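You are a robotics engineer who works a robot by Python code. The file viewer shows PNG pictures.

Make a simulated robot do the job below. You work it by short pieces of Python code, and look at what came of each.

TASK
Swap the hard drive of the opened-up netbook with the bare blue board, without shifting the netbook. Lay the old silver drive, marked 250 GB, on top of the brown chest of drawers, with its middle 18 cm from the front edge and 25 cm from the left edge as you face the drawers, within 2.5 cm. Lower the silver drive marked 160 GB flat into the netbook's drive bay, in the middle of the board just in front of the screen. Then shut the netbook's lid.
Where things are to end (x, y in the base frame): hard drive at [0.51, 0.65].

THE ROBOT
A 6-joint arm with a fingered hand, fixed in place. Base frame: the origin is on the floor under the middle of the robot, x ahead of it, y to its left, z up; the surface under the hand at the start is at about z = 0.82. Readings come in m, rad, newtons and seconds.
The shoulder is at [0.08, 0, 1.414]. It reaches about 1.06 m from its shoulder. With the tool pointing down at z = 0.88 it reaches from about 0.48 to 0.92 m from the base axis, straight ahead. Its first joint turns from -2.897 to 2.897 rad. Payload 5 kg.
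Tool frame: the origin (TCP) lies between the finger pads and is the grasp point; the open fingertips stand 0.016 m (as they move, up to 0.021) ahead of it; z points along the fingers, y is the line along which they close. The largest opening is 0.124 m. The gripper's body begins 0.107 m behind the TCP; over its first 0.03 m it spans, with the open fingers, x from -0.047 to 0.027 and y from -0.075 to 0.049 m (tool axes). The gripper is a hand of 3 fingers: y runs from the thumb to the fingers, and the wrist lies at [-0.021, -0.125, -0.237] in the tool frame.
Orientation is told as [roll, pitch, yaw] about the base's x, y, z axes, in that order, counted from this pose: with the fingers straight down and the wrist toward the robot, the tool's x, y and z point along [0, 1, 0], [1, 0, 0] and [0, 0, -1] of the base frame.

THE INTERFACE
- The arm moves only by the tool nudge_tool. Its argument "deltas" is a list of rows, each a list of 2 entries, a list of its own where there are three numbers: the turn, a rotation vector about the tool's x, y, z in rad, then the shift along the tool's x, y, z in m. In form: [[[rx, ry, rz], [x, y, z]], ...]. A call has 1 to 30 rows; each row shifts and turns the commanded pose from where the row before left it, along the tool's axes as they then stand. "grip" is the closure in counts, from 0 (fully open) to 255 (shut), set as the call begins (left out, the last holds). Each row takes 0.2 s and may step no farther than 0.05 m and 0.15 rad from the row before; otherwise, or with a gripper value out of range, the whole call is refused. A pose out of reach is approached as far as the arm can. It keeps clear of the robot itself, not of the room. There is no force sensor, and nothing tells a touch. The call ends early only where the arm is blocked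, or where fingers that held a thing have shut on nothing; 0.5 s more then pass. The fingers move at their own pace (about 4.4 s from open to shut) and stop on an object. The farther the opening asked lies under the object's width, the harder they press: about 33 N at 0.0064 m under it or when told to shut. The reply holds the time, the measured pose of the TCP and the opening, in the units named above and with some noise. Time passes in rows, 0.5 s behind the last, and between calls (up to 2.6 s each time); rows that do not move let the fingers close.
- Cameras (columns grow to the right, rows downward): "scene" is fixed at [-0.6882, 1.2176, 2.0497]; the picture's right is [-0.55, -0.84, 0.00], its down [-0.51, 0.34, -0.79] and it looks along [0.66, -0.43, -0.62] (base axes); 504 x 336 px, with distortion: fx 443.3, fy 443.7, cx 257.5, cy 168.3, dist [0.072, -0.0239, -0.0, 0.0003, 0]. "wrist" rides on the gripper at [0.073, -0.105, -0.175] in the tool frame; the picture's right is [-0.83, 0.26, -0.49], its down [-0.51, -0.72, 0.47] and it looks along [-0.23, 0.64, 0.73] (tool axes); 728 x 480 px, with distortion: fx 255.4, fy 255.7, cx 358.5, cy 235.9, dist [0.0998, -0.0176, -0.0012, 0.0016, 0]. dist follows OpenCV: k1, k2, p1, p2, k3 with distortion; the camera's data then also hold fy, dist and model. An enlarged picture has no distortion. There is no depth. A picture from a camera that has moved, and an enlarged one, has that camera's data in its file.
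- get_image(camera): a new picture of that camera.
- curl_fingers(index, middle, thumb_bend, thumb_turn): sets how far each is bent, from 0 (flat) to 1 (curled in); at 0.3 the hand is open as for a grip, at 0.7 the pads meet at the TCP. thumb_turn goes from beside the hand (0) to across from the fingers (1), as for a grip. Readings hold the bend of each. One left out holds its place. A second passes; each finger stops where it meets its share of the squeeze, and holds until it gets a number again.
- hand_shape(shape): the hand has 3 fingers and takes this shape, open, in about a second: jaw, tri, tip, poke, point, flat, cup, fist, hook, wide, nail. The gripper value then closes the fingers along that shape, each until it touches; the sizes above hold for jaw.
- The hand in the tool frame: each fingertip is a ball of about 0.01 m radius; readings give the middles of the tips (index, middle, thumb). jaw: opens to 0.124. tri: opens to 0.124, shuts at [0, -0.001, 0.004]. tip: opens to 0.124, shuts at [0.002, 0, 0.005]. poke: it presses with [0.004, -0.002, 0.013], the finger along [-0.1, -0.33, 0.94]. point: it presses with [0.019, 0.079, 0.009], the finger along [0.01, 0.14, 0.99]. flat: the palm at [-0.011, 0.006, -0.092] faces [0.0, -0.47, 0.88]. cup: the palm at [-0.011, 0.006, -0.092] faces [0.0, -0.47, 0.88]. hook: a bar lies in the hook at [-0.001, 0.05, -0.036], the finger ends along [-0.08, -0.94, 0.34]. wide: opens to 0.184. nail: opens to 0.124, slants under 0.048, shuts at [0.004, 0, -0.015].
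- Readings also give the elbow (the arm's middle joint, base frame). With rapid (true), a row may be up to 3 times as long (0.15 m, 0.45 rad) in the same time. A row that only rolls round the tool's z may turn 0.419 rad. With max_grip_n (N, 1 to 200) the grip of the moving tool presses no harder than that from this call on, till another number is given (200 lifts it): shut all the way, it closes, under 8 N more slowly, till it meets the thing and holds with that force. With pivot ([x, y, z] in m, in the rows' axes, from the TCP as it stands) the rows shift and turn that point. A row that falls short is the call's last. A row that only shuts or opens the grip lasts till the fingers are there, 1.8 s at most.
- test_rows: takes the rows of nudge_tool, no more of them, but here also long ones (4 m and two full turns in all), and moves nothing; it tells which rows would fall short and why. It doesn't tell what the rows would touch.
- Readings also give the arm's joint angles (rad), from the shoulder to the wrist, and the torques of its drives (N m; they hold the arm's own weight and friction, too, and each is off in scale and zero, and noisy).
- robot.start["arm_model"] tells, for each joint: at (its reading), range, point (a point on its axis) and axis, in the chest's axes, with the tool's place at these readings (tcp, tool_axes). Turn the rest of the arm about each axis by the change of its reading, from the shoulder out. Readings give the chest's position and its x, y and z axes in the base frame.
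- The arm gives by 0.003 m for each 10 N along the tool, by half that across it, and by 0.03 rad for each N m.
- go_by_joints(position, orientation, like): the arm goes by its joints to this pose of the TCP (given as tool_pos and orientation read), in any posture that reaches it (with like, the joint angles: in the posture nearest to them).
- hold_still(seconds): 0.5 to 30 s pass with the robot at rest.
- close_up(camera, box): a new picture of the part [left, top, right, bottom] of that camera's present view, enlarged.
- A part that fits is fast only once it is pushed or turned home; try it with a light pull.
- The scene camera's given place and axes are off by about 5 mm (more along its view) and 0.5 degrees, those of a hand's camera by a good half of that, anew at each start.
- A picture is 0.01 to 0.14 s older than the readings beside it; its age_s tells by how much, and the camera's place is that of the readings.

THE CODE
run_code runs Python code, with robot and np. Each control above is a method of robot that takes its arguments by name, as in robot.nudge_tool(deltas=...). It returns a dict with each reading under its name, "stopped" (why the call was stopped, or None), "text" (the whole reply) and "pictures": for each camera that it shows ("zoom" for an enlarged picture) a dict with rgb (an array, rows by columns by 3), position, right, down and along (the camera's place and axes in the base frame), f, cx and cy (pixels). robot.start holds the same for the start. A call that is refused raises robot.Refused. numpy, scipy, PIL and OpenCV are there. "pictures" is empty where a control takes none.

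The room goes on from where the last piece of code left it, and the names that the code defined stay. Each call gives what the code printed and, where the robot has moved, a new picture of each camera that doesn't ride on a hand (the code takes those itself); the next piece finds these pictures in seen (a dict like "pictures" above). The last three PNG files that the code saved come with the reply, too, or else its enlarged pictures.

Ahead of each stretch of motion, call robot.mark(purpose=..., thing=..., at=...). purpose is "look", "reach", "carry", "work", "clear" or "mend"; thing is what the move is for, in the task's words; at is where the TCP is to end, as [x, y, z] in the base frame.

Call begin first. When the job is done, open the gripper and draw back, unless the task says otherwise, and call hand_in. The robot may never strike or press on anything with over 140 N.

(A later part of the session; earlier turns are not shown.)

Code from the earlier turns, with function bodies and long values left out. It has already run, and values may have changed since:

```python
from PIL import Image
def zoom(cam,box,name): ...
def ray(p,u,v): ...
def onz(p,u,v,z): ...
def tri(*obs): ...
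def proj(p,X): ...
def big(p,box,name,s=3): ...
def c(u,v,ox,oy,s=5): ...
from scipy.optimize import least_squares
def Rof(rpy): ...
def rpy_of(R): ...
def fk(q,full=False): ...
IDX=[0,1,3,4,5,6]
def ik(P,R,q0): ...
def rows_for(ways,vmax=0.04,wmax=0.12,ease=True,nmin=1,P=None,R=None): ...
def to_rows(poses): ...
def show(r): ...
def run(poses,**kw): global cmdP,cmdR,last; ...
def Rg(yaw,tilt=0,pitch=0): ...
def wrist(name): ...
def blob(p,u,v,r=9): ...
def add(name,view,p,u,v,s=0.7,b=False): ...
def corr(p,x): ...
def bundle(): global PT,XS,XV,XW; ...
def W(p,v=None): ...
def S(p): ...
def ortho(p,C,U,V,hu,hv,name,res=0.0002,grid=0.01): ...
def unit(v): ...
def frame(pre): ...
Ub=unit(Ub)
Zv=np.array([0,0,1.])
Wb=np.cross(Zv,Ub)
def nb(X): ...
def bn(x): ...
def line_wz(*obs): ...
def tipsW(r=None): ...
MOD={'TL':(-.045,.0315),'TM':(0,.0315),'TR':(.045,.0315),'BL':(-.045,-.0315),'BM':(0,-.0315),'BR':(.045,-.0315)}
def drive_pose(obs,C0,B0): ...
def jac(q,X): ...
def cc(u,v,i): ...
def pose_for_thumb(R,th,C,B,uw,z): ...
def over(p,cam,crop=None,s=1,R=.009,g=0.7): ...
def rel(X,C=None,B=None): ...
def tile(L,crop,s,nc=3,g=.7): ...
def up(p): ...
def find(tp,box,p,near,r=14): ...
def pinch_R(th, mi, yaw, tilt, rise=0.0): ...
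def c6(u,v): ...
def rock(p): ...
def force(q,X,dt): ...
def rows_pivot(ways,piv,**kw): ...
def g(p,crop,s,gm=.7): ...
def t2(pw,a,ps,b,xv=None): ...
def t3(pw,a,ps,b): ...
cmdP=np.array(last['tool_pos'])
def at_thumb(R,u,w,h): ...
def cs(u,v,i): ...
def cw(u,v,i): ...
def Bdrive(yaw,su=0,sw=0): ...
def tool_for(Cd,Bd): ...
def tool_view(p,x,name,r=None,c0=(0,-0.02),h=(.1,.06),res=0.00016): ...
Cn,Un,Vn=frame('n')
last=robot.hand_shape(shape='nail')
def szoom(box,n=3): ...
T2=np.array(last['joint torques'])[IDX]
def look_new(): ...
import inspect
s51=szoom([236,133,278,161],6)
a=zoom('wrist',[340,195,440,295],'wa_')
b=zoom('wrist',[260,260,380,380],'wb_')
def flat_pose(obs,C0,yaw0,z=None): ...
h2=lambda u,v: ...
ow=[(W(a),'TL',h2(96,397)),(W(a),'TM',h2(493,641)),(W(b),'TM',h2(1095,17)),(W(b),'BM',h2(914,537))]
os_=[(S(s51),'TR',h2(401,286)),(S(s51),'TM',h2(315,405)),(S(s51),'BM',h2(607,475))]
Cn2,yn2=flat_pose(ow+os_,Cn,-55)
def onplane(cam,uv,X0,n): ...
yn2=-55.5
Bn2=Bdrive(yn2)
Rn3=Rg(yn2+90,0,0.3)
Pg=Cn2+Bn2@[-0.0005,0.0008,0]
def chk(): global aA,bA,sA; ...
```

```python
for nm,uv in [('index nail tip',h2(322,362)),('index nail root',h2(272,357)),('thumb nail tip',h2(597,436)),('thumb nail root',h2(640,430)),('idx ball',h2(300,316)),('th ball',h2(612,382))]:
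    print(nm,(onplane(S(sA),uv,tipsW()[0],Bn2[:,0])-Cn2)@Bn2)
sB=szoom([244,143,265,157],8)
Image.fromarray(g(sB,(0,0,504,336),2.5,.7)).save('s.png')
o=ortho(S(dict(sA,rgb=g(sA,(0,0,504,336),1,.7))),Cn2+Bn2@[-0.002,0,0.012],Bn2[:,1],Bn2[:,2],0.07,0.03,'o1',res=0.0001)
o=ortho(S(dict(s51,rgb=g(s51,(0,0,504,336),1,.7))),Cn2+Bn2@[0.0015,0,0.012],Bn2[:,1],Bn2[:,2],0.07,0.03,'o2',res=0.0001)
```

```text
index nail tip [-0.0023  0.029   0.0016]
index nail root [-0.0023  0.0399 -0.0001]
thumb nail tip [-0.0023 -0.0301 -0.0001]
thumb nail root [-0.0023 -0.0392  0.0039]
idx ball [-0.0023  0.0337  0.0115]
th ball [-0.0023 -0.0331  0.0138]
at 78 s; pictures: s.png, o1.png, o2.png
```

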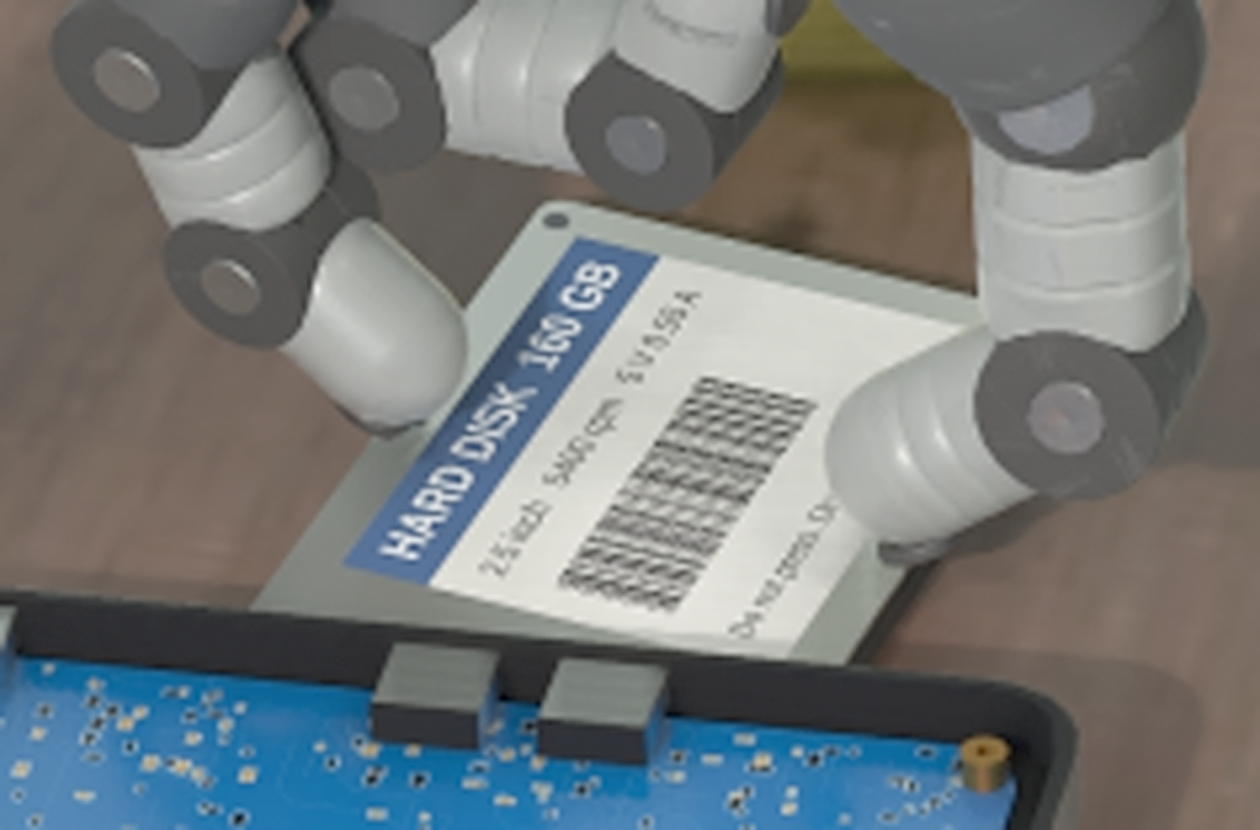

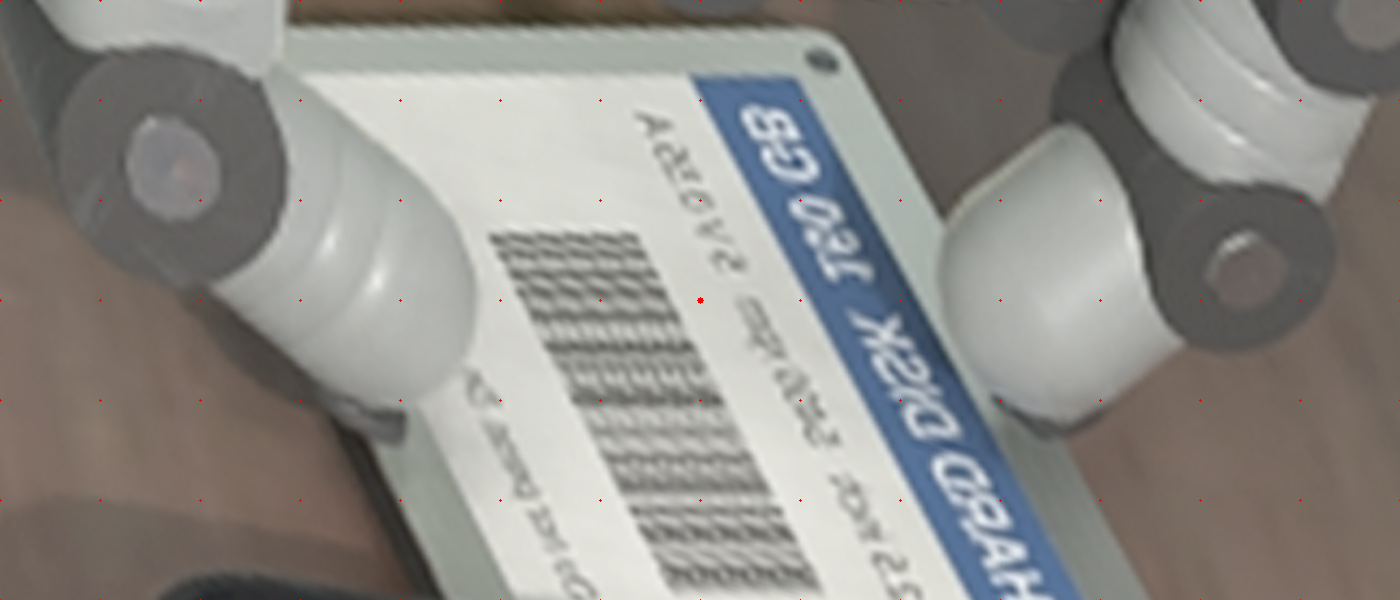

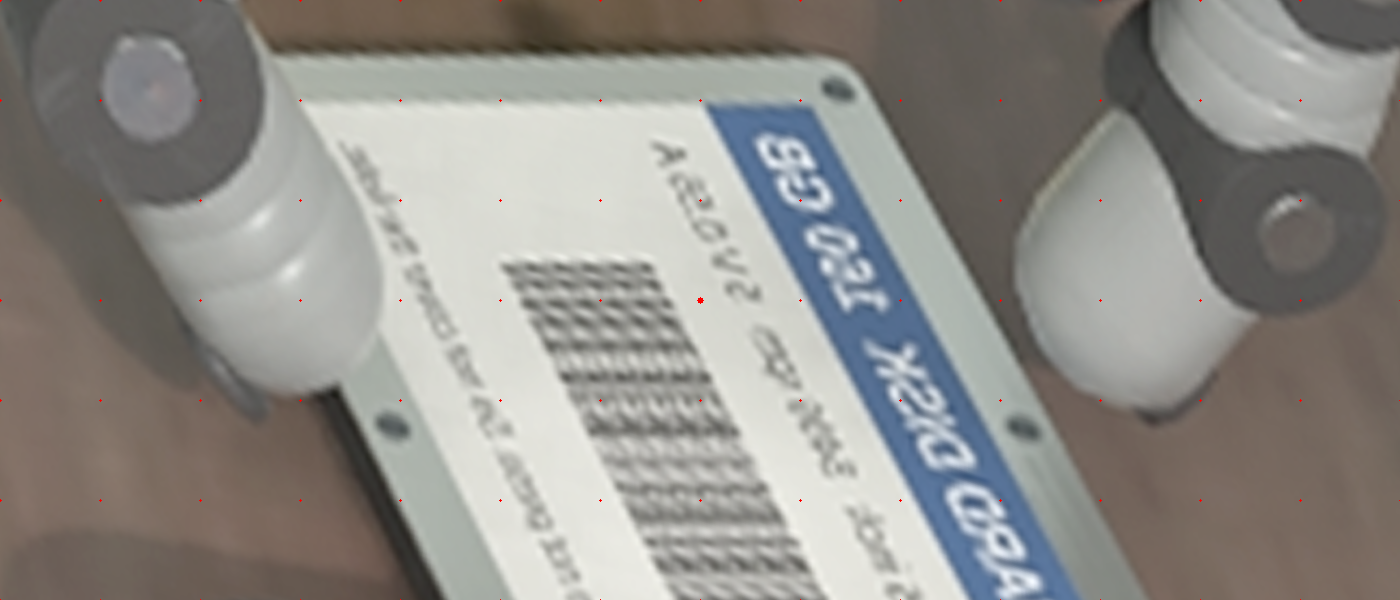

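```python
Rn3=Rg(yn2+90,0,0.5)
Pg=Cn2+Bn2@[0.0005,0.0015,0]
ps=[(np.r_[Pg[:2],z],Rn3) for z in (0.8335,0.833,0.8315,0.830,0.829)]
run(ps,grip=125,max_grip_n=15)
def chk2():
    chk();ortho(S(dict(sA,rgb=g(sA,(0,0,504,336),1,.7))),Cn2+Bn2@[((tipsW()[0]-Cn2)@Bn2)[0],0,0.012],Bn2[:,1],Bn2[:,2],0.07,0.03,'o1',res=0.0001)
chk2()
```

```text
{'stopped': None, 'time_s': 79.8, 'tool_pos': [0.7471, 0.2773, 0.8296], 'orientation': [-0.003, 0.005, 0.604], 'opening': 0.063, 'bend': [0.52, 0.93, 0.46, 1.0], 'fingertips': [[0.0008, 0.0417, -0.0027], [-0.0132, -0.0041, -0.0569], [-0.0006, -0.0422, -0.004]], 'joint angles': [-0.319, 0.513, 0.0, 1.155, 0.19, -1.056, -0.326], 'joint torques': [1.36, 25.99, -2.0, 15.8, 0.81, 1.43, 0.02]}
err [-0.0005  0.0003  0.0006] [-0.0004 -0.0048  0.0019]
tips in drive frame [[-0.0009  0.043   0.0032]
 [ 0.0007 -0.0409  0.0049]] dT [ 0.55  0.52 -1.68  0.13 -0.23  0.05]
at 80 s; pictures: scene, a.png, s.png, o1.png
```

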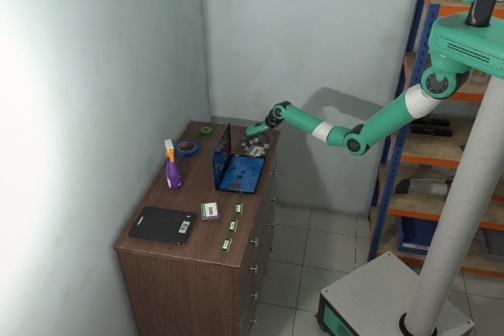

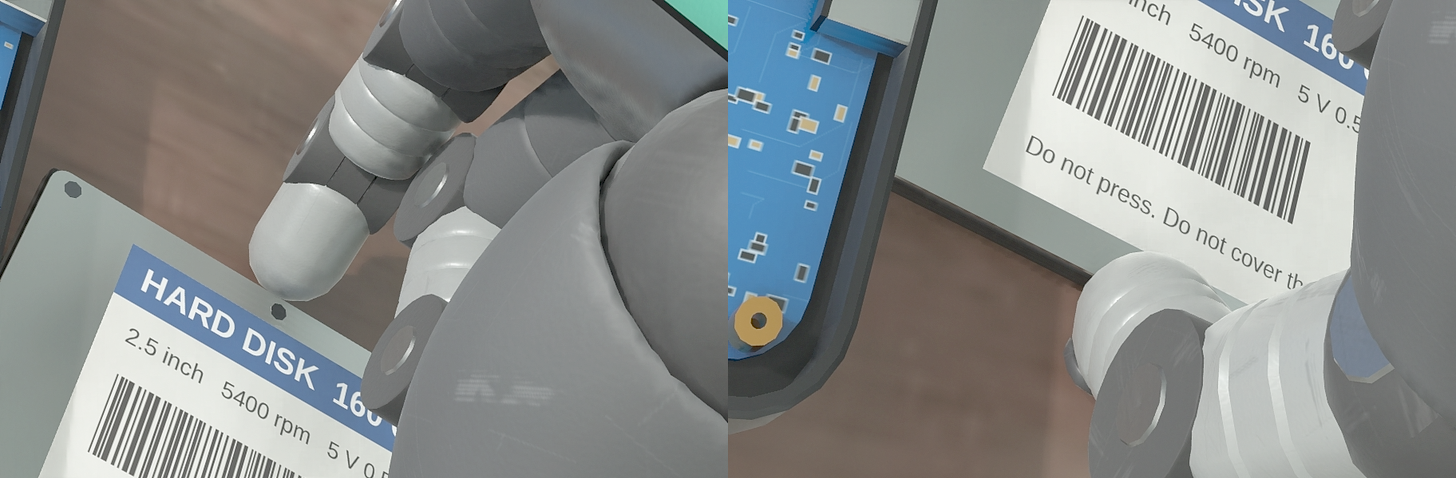

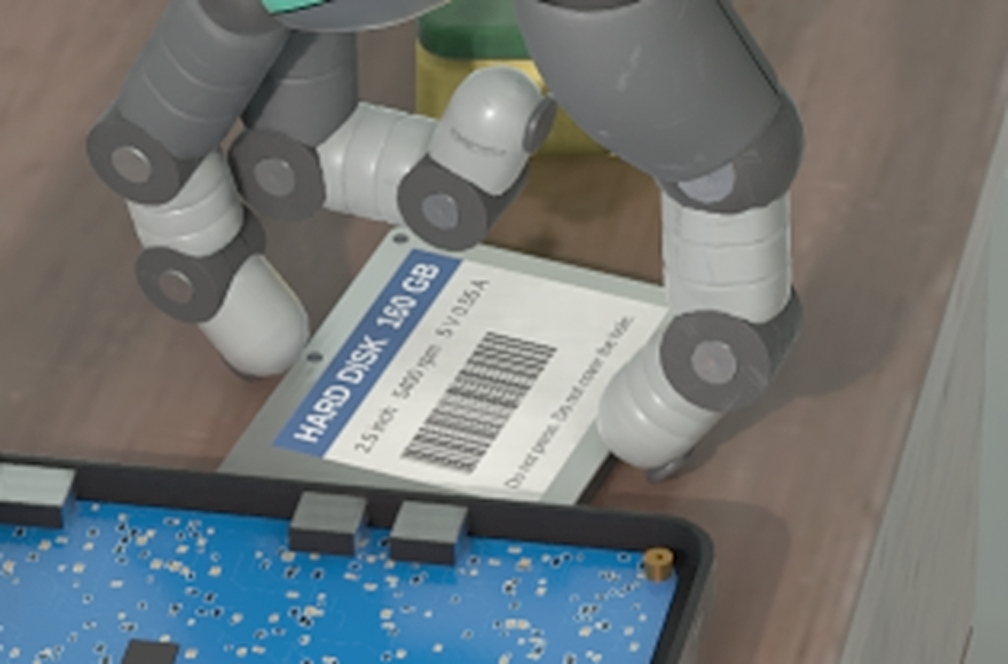

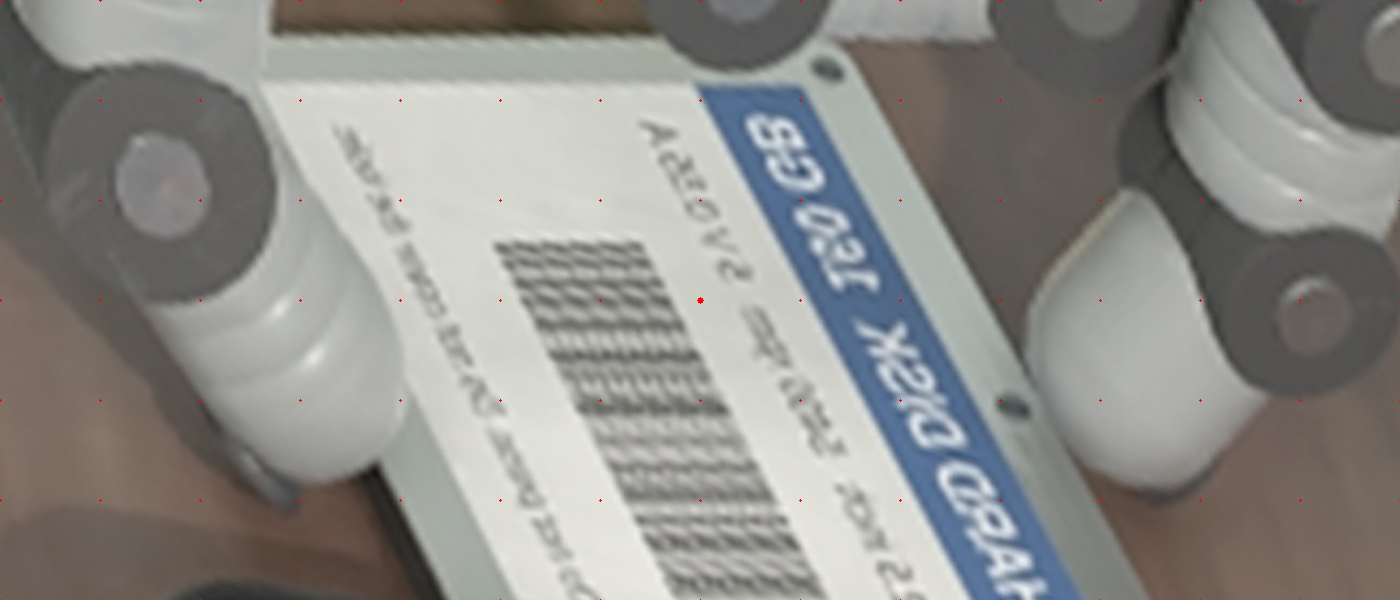

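```python
Pg=Cn2+Bn2@[0.0005,0.0010,0]
ps=[(np.r_[Pg[:2],z],Rn3) for z in (0.8287,0.8284,0.8284)]
run(ps,grip=145,max_grip_n=15)
chk2()
```

```text
{'stopped': None, 'time_s': 80.9, 'tool_pos': [0.7476, 0.2773, 0.8318], 'orientation': [-0.006, 0.002, 0.6], 'opening': 0.0611, 'bend': [0.57, 0.97, 0.46, 1.0], 'fingertips': [[0.0014, 0.0354, -0.0042], [-0.0136, -0.0041, -0.0642], [0.0007, -0.0383, -0.005]], 'joint angles': [-0.318, 0.513, 0.0, 1.159, 0.19, -1.058, -0.326], 'joint torques': [1.05, 23.38, -1.89, 12.93, 0.49, 0.77, -0.01]}
err [0.0004 0.0005 0.0034] [-0.0011 -0.0089 -0.0021]
tips in drive frame [[-0.0011  0.0371  0.007 ]
 [-0.0005 -0.0366  0.008 ]] dT [ 0.24 -2.09 -4.55 -0.19 -0.89  0.02]
at 81 s; pictures: scene, a.png, s.png, o1.png
```

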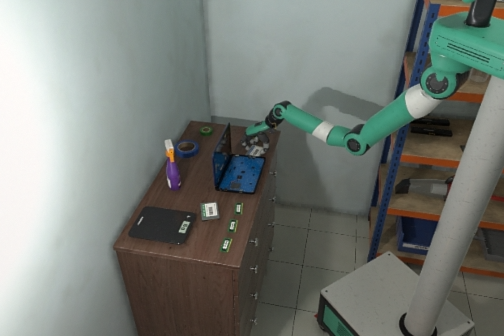

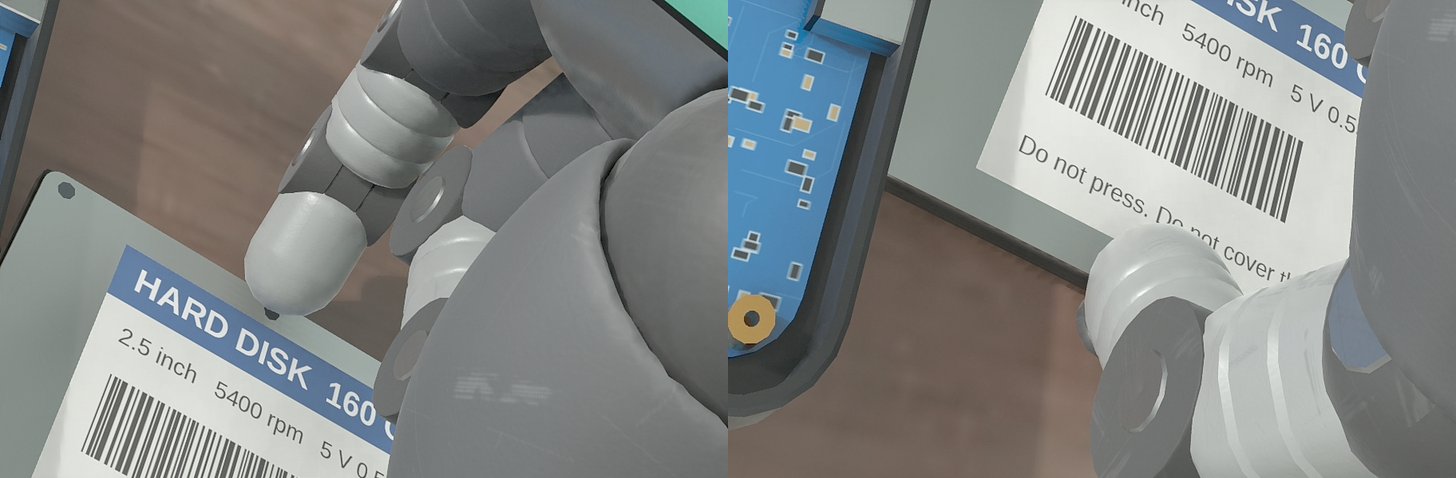

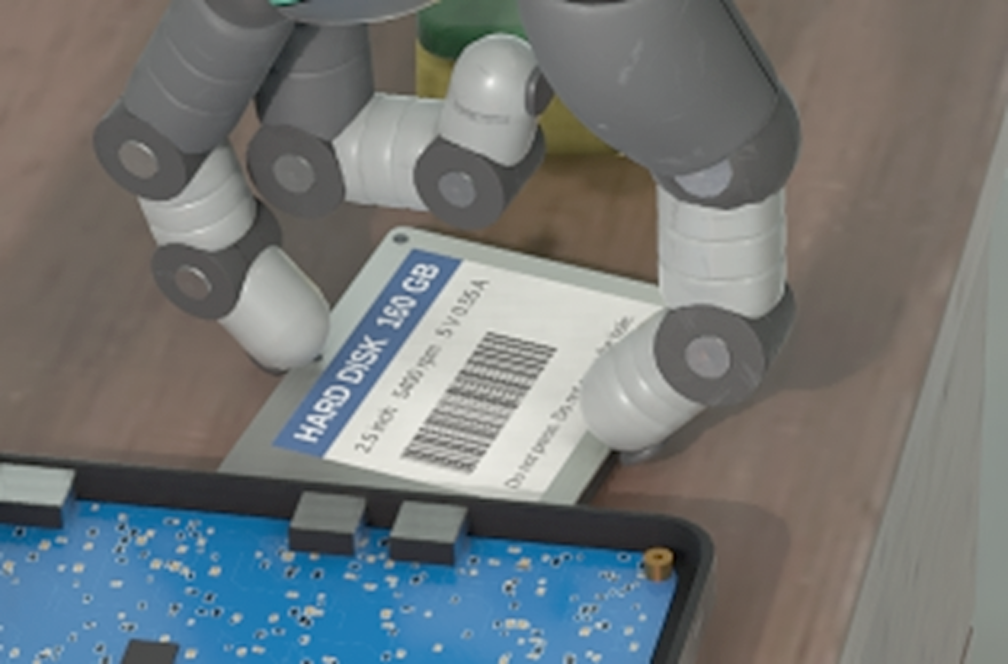

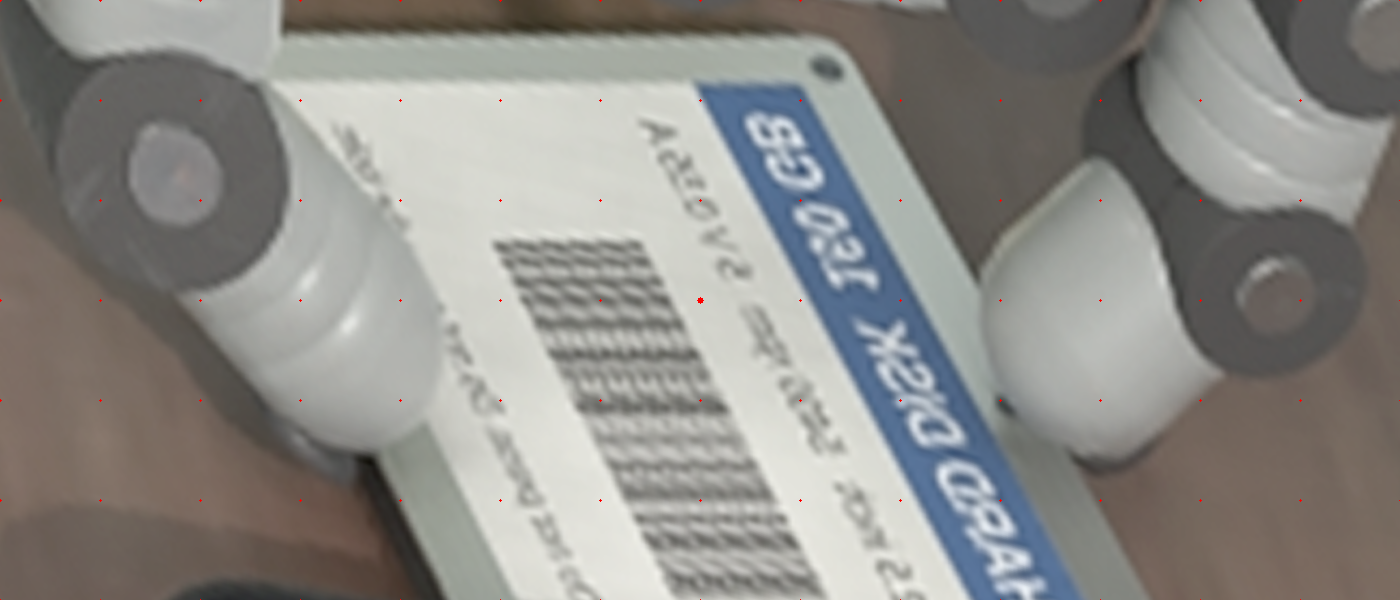

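```python
dv=unit(Ub*np.cos(np.radians(25))-Wb*np.sin(np.radians(25)))
P0=cmdP.copy()
robot.mark(purpose='carry',thing='silver drive marked 160 GB',at=[0.652,0.42,0.846])
ps=[(np.r_[(P0+dv*d)[:2],z],Rn3) for d,z in ((0.0005,0.8297),(0.0025,0.8306),(0.0055,0.8307),(0.0085,0.8307),(0.0115,0.8307),(0.013,0.8307))]
run(ps)
chk2()
rock(szoom([195,135,279,191],3))
```

```text
{'stopped': None, 'time_s': 82.5, 'tool_pos': [0.7501, 0.2654, 0.8317], 'orientation': [-0.004, 0.008, 0.602], 'opening': 0.0605, 'bend': [0.57, 1.0, 0.43, 1.0], 'fingertips': [[0.0014, 0.0359, -0.0048], [-0.0132, -0.0025, -0.0707], [0.0021, -0.0381, -0.0058]], 'joint angles': [-0.298, 0.513, 0.0, 1.162, 0.202, -1.066, -0.347], 'joint torques': [1.89, 26.31, -2.12, 16.27, 0.68, 1.33, -0.04]}
err [-0.0013  0.0009  0.001 ] [-0.0029 -0.0029 -0.0001]
tips in drive frame [[ 0.0101  0.0329  0.0073]
 [ 0.0094 -0.0411  0.0089]] dT [ 1.08  0.84 -1.21  0.   -0.33 -0.01]
front-left (array([0. , 5.8]), 0.97) front-right (array([-1.,  6.]), 0.97) rear-left (array([0. , 0.2]), 0.98)
at 82 s; pictures: scene, a.png, s.png, o1.png
```

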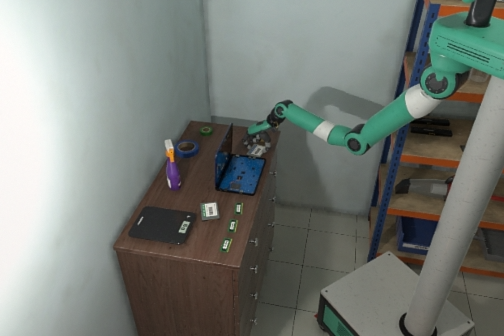

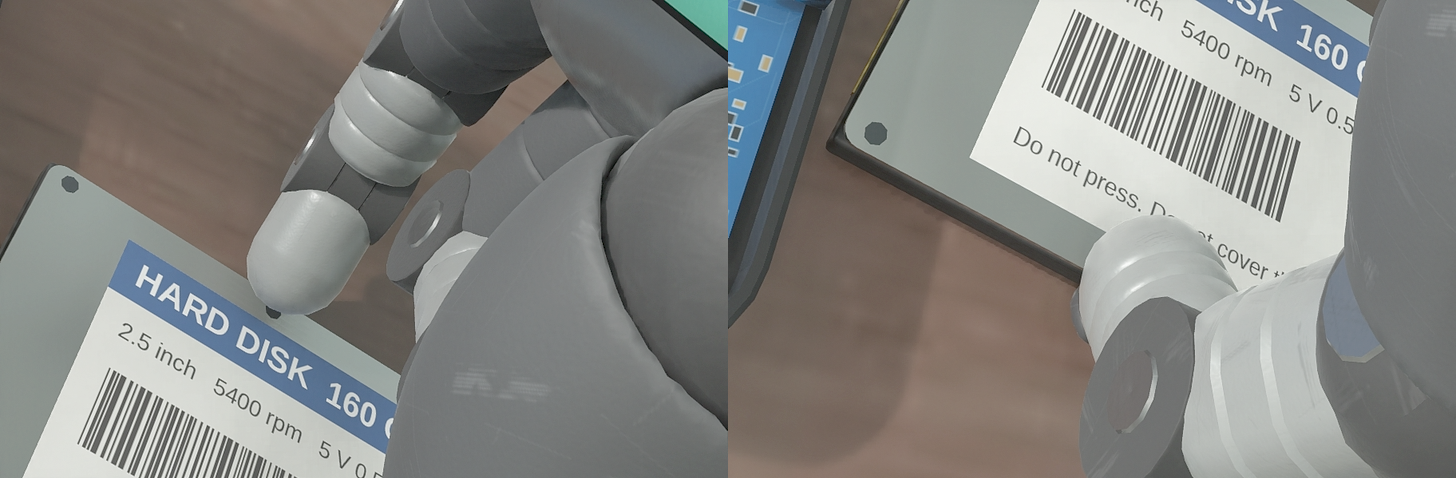

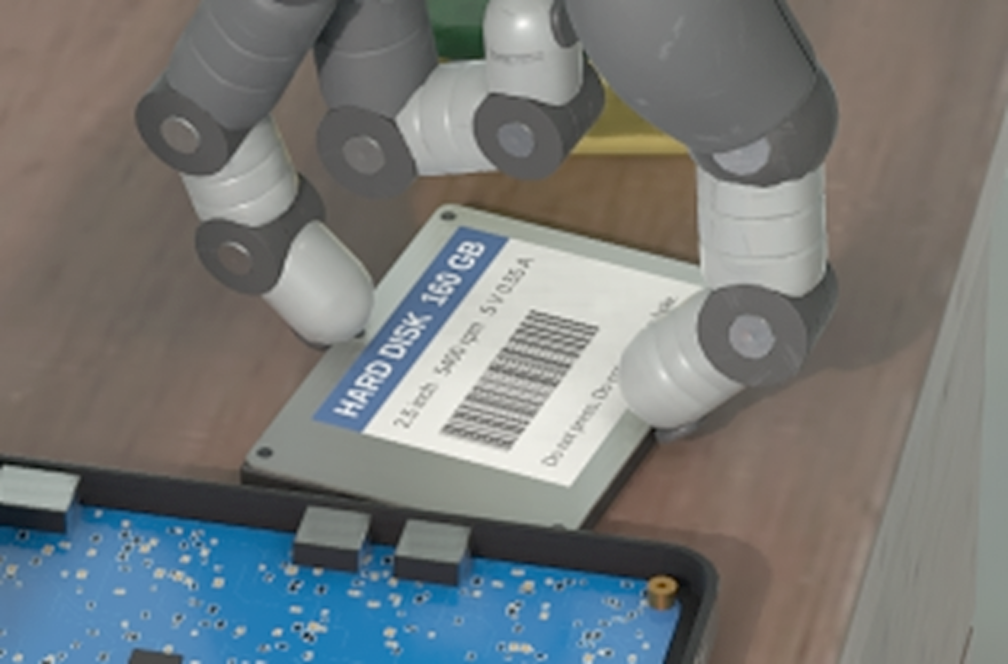

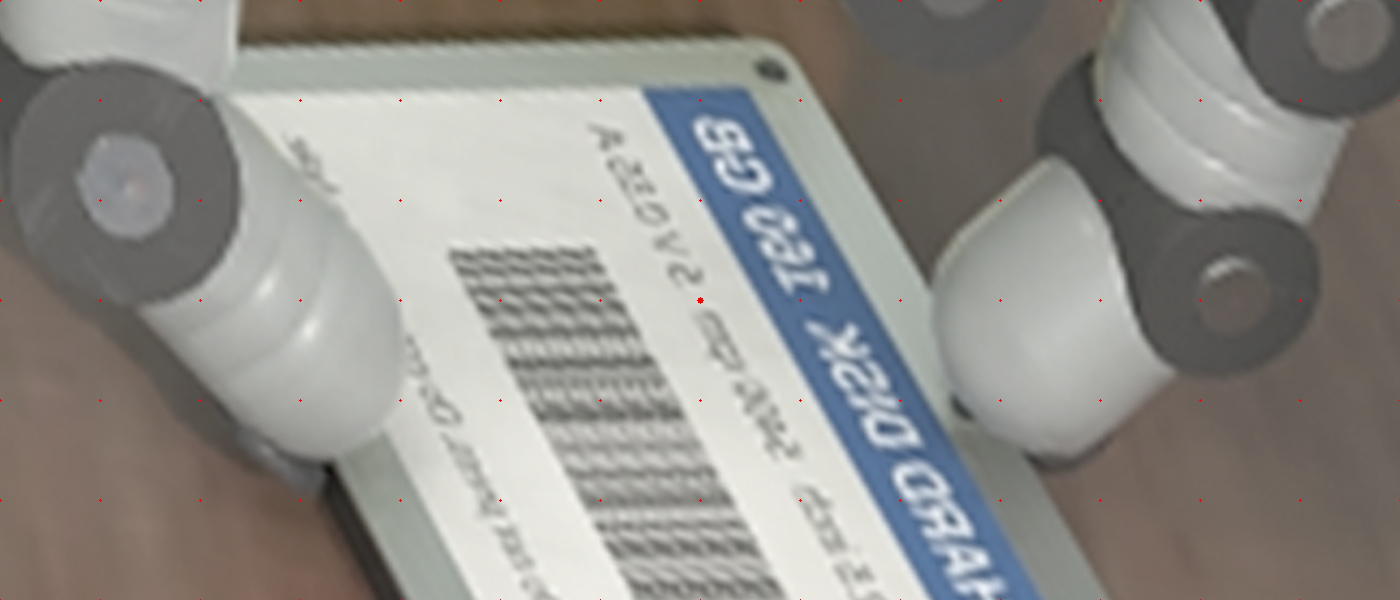

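```python
ow=[(W(aA),'TL',np.array([70,184.5])),(W(aA),'TM',np.array([273,311.])),(W(bA),'BL',np.array([875.5-728,133]))]
os_=[(S(sA),'TR',h2(448,215.5)),(S(sA),'TL',h2(265,452.5))]
flat_pose(ow,Cn,-55);Cn3,yn3=flat_pose(ow+os_,Cn,-55)
Pm,Rm=np.array(last['tool_pos']),Rof(last['orientation'])
Ct=Rm.T@(Cn3-Pm);Bt=Rm.T@Bdrive(yn3);print(Ct,Bt,nb(Cn3))
w52=wrist('w')
s52=szoom([195,115,315,195],5);Image.fromarray(g(s52,(0,0,504,336),2.8,.7)).save('s.png')
z52=robot.close_up(camera='wrist',box=[0,0,364,340])['pictures']['zoom'];Image.fromarray(g(z52,(0,0,728,480),2,.7)).save('a.png');print(z52['rgb'].shape)
for k in ['k0','k1','k2','k3','k4','k5','k6']: print(k,nb(PT[k]),proj(S(s52),PT[k])[0]*2.8,proj(W(z52),PT[k])[0]*2)
```

```text
flat [  0.7491   0.2665 -56.8372] res mm [-0.01 -0.01  0.1  -0.04 -0.05  0.03]
flat [  0.7487   0.266  -57.2192] res mm [ 0.25  0.43  0.3   0.61 -0.17  0.37 -0.29  0.45 -1.03  0.32]
[ 0.0013 -0.0008  0.0028] [[-0.9995 -0.0299 -0.004 ]
 [-0.0299  0.9995 -0.008 ]
 [ 0.0042 -0.0079 -1.    ]] [ 0.1791 -0.0496  0.8289]
(479, 728, 3)
k0 [-0.128   0.0411  0.8348] [299.431  844.8932] [-173.7024  -62.4417]
k1 [-0.0501  0.0412  0.8349] [357.3092 713.9023] [282.1168 163.4665]
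k2 [0.0348 0.0412 0.8348] [417.052  580.3322] [648.5964 345.9773]
k3 [0.1078 0.0411 0.8348] [465.2443 472.3172] [892.3116 467.217 ]
k4 [ 0.108  -0.0983  0.8409] [807.3291 506.5537] [736.6519 913.828 ]
k5 [ 0.035  -0.0983  0.8409] [768.5802 617.1565] [293.4566 797.9472]
k6 [-0.05   -0.0986  0.8409] [720.8723 754.0039] [-512.9307  587.8721]
at 82 s; pictures: w.png, s.png, a.png
```

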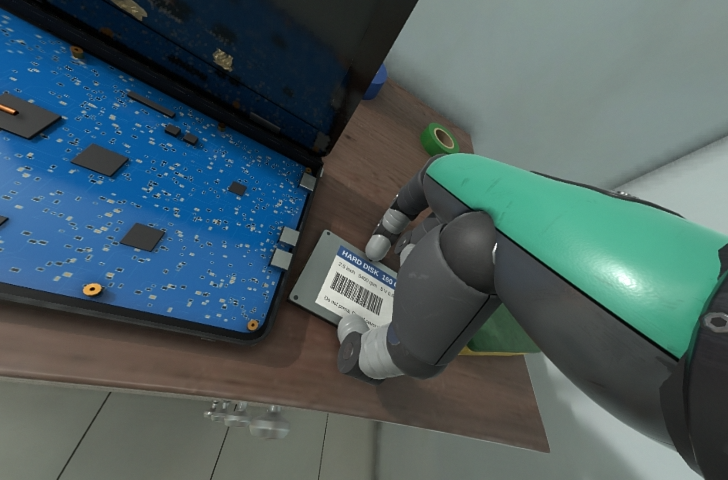

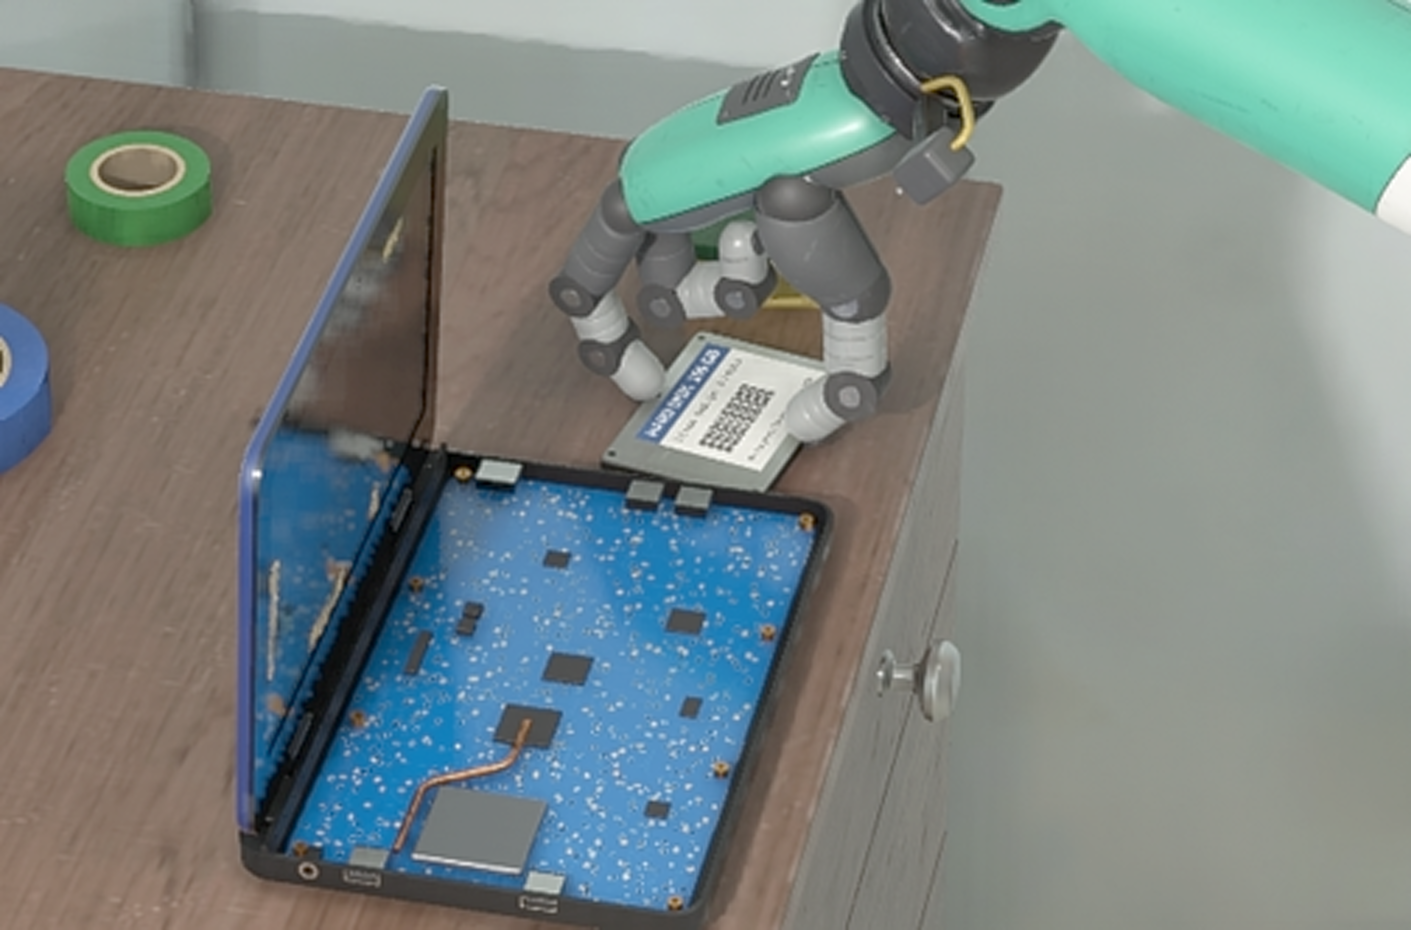

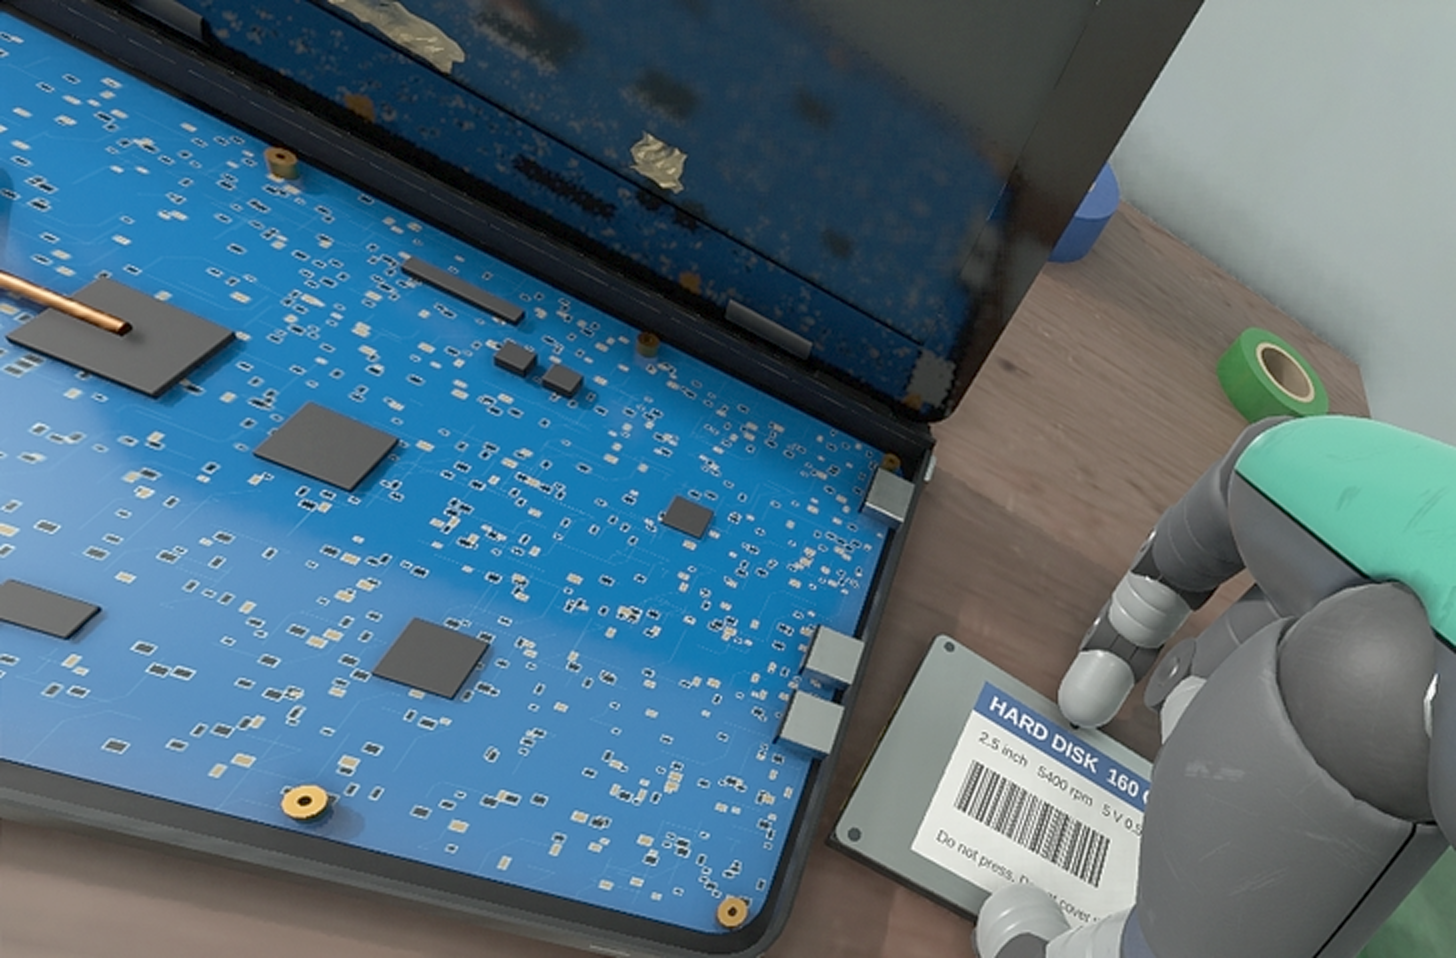

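```python
hs=lambda u,v,s:np.array([(u+.5)/s-.5,(v+.5)/s-.5])
def tri2(obs):
    A=np.zeros((3,3));b_=np.zeros(3);L=[]
    for cam,uv in obs:
        o,d=ray(cam,*uv);M=np.eye(3)-np.outer(d,d);A+=M;b_+=M@o;L.append((o,M))
    X=np.linalg.solve(A,b_);return X,[round(float(np.linalg.norm(M@(X-o)))*1000,2) for o,M in L]
K2={}
for k,su,wu in [('k1',(357,717),(281,158)),('k2',(416,583),(647,340)),('k3',(463,474),(890,461)),('k4',(806,520),(732,911)),('k5',(768,631),(304,801))]:
    X,e=tri2([(S(s52),hs(*su,2.8)),(W(z52),h2(*wu))]);K2[k]=X;print(k,nb(X),e,nb(PT[k]))
for k,su,wu in [('PIP hub',(179,132),(381,22)),('DIP hub',(230,257),(299,147))]:
    X,e=tri2([(S(sA),h2(*su)),(W(aA),np.array(wu,float))]);print(k,Rm.T@(X-Pm),e)
# lid edges on side planes
for nm,uv,u in [('R front low',(438,430),.117),('R front top',(447,105),.117),('R top',(437,88),.112),('L front low',(256,820),-.139),('L front top',(262,485),-.139),('L back low',(239,820),-.139),('L back top',(241,480),-.139),('Ltop',(256,455),-.134)]:
    print(nm,nb(onplane(S(s52),hs(*uv,2.8),bn([u,0,.9]),Ub)))
for nm,uv,u in [('R low',(957,405),.117),('R hi',(1203,0),.117)]:
    print(nm,nb(onplane(W(z52),h2(*uv),bn([u,0,.9]),Ub)))
ortho(S(dict(s52,rgb=g(s52,(0,0,504,336),1,.7))),bn([-.139,-0.02,0.92]),-Wb,Zv,0.11,0.11,'o1',res=0.00025);
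```

```text
k1 [-0.0511  0.0419  0.835 ] [0.59, 0.59] [-0.0501  0.0412  0.8349]
k2 [0.0336 0.0419 0.8353] [0.51, 0.51] [0.0348 0.0412 0.8348]
k3 [0.1062 0.0421 0.8357] [0.2, 0.2] [0.1078 0.0411 0.8348]
k4 [ 0.1074 -0.097   0.8352] [0.52, 0.52] [ 0.108  -0.0983  0.8409]
k5 [ 0.0345 -0.0975  0.835 ] [0.5, 0.5] [ 0.035  -0.0983  0.8409]
PIP hub [ 0.0165  0.0603 -0.0469] [1.81, 1.81]
DIP hub [ 0.0137  0.0513 -0.0187] [0.75, 0.75]
R front low [0.117  0.0549 0.8474]
R front top [0.117  0.0468 1.001 ]
R top [0.112  0.0491 1.0113]
L front low [-0.139   0.0536  0.8537]
L front top [-0.139   0.0436  1.005 ]
L back low [-0.139   0.0601  0.8525]
L back top [-0.139   0.0511  1.0059]
Ltop [-0.134   0.0468  1.0136]
R low [0.117  0.0548 0.857 ]
R hi [0.117  0.0438 0.9715]
at 82 s; pictures: o1.png
```

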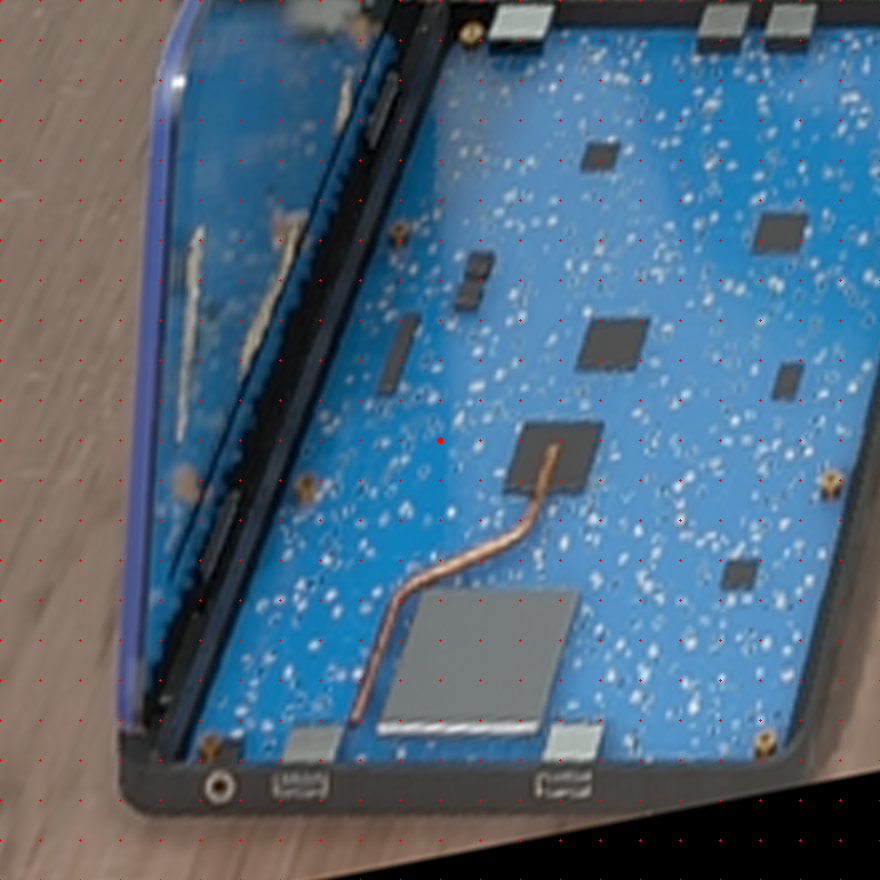

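```python
P0=cmdP.copy()
ps=[(P0+Zv*d,Rn3) for d in (0.002,0.006,0.012)]
run(ps)
chk()
```

```text
{'stopped': None, 'time_s': 83.4, 'tool_pos': [0.7521, 0.2644, 0.8423], 'orientation': [-0.003, 0.005, 0.601], 'opening': 0.0603, 'bend': [0.57, 1.0, 0.43, 1.0], 'fingertips': [[0.0014, 0.0359, -0.0048], [-0.0132, -0.0025, -0.0707], [0.0006, -0.0383, -0.0065]], 'joint angles': [-0.297, 0.513, 0.0, 1.189, 0.201, -1.093, -0.342], 'joint torques': [1.06, 26.98, -2.24, 17.26, 1.04, 1.57, -0.03]}
err [ 0.0007 -0.0001 -0.0004] [-0.0004 -0.0048 -0.0011]
tips in drive frame [[ 0.0121  0.034   0.018 ]
 [ 0.0128 -0.0402  0.0201]] dT [ 0.25  1.51 -0.22  0.36 -0.09  0.  ]
at 83 s; pictures: scene, a.png, s.png
```

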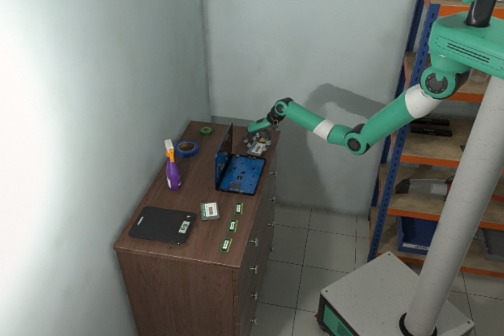

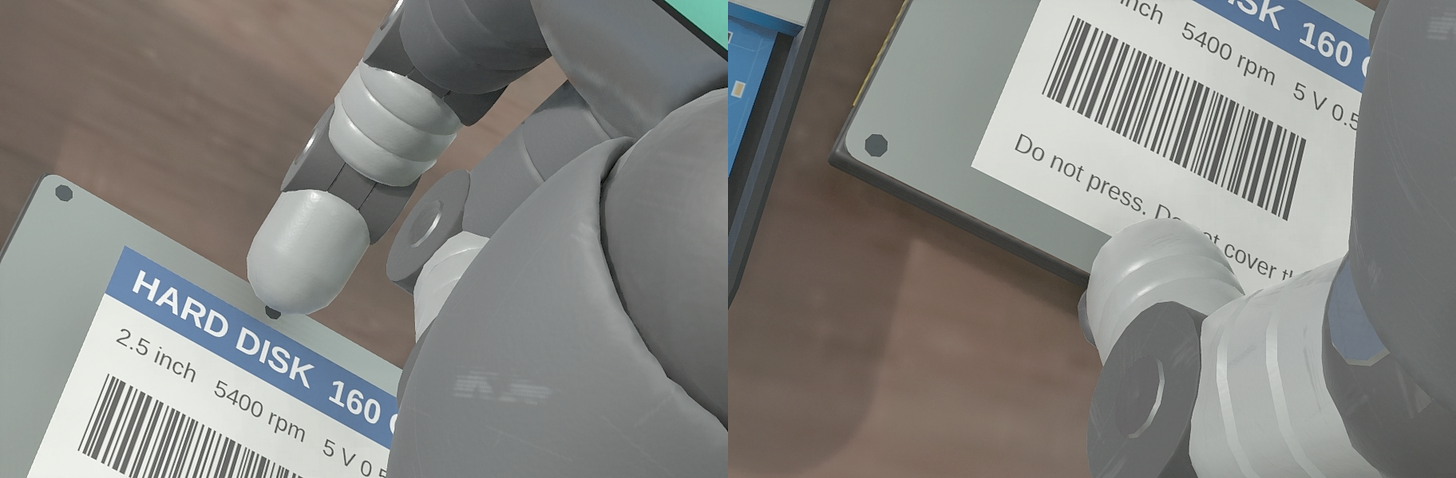

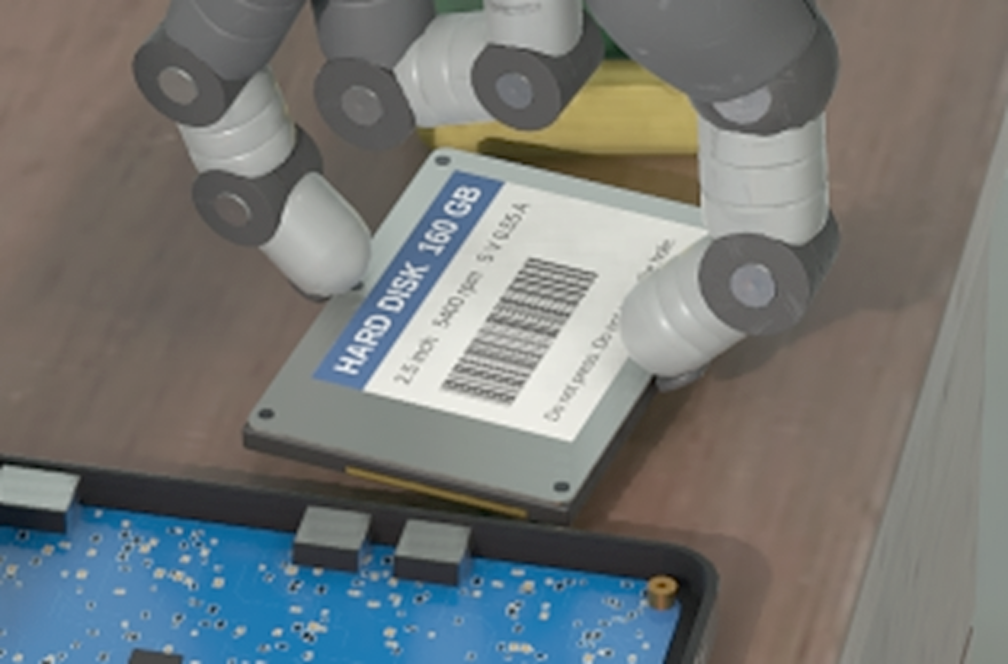

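```python
ow=[(W(aA),'TL',np.array([63.5,192.5])),(W(aA),'TM',np.array([273,311.5])),(W(bA),'BL',np.array([875.5-728,145]))]
os_=[(S(sA),'TR',h2(442,160)),(S(sA),'TL',h2(266,414)),(S(sA),'BL',h2(561.5,486.5))]
Cd,Bd=drive_pose(ow+os_,Cn3+Zv*.01,Bdrive(yn3))
Pm,Rm=np.array(last['tool_pos']),Rof(last['orientation'])
Ct=Rm.T@(Cd-Pm);Bt=Rm.T@Bd;print(Ct,Bt)
YB=-45.8
w1=(cmdP+Zv*0.024,Rn3)
w2=tool_for(bn([0.15,-0.049,0.871]),Bdrive(-55,0,0))
w3=tool_for(bn([0.03,-0.036,0.868]),Bdrive(-47,0,0))
w4=tool_for(bn([-0.003,-0.032,0.852]),Bdrive(YB,0,0))
ps=rows_for([w1,w2,w3,w4],vmax=0.016,wmax=0.06)
print(len(ps));t=robot.test_rows(deltas=to_rows(ps));print(t['text'])
```

```text
drive [0.7505 0.2652 0.8408] yaw -55.92262418576355 slopes deg [ 2.2552 -0.7778] res 2.4605308219645394
[ 0.0016 -0.0008  0.0015] [[-0.9993 -0.0067  0.0363]
 [-0.0064  0.9999  0.0088]
 [-0.0363  0.0086 -0.9993]]
16
every row is in reach
fingertips at the last pose, as now bent (base frame): [[0.661, 0.435, 0.859], [0.645, 0.396, 0.924], [0.608, 0.383, 0.859]]
at 83 s; pictures: scene
```

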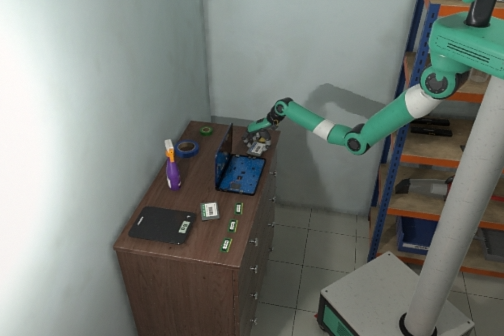

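```python
robot.mark(purpose='carry',thing='silver drive marked 160 GB',at=[float(v) for v in tool_for(bn([-0.003,-0.028,0.8415]),Bdrive(YB))[0]])
run(ps)
def chk3(box=[214,150,270,187]):
    global sA,aA,bA
    print('tips nb',[nb(x) for x in tipsW()[[0,2]]],'T',np.array(last['joint torques'])[IDX])
    sA=szoom(box,5)
    aA=robot.close_up(camera='wrist',box=[340,195,440,295])['pictures']['zoom'];bA=robot.close_up(camera='wrist',box=[280,270,400,370])['pictures']['zoom']
    Image.fromarray(np.hstack([g(aA,(0,0,728,478),1,.6),g(bA,(0,0,728,478),1,.6)])).save('a.png')
    Image.fromarray(g(sA,(0,0,504,336),2,.7)).save('s.png')
chk3();w53=wrist('w');T3=np.array(last['joint torques'])[IDX]
```

```text
{'stopped': None, 'time_s': 86.9, 'tool_pos': [0.635, 0.4091, 0.8534], 'orientation': [0.033, -0.01, 0.781], 'opening': 0.0602, 'bend': [0.57, 1.0, 0.43, 1.0], 'fingertips': [[0.0016, 0.0355, -0.004], [-0.0132, -0.0025, -0.0707], [0.0003, -0.0383, -0.0065]], 'joint angles': [-0.552, 0.41, 0.0, 1.379, 0.18, -1.157, -0.236], 'joint torques': [0.96, 24.22, -2.14, 18.24, 0.84, 1.79, -0.01]}
err [-0.0011  0.0008 -0.0001] [-0.0015 -0.0031  0.0031]
tips nb [array([-0.0045,  0.004 ,  0.8578]), array([-0.0024, -0.0698,  0.8595])] T [ 0.96 24.22 18.24  0.84  1.79 -0.01]
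at 87 s; pictures: scene, a.png, s.png, w.png
```

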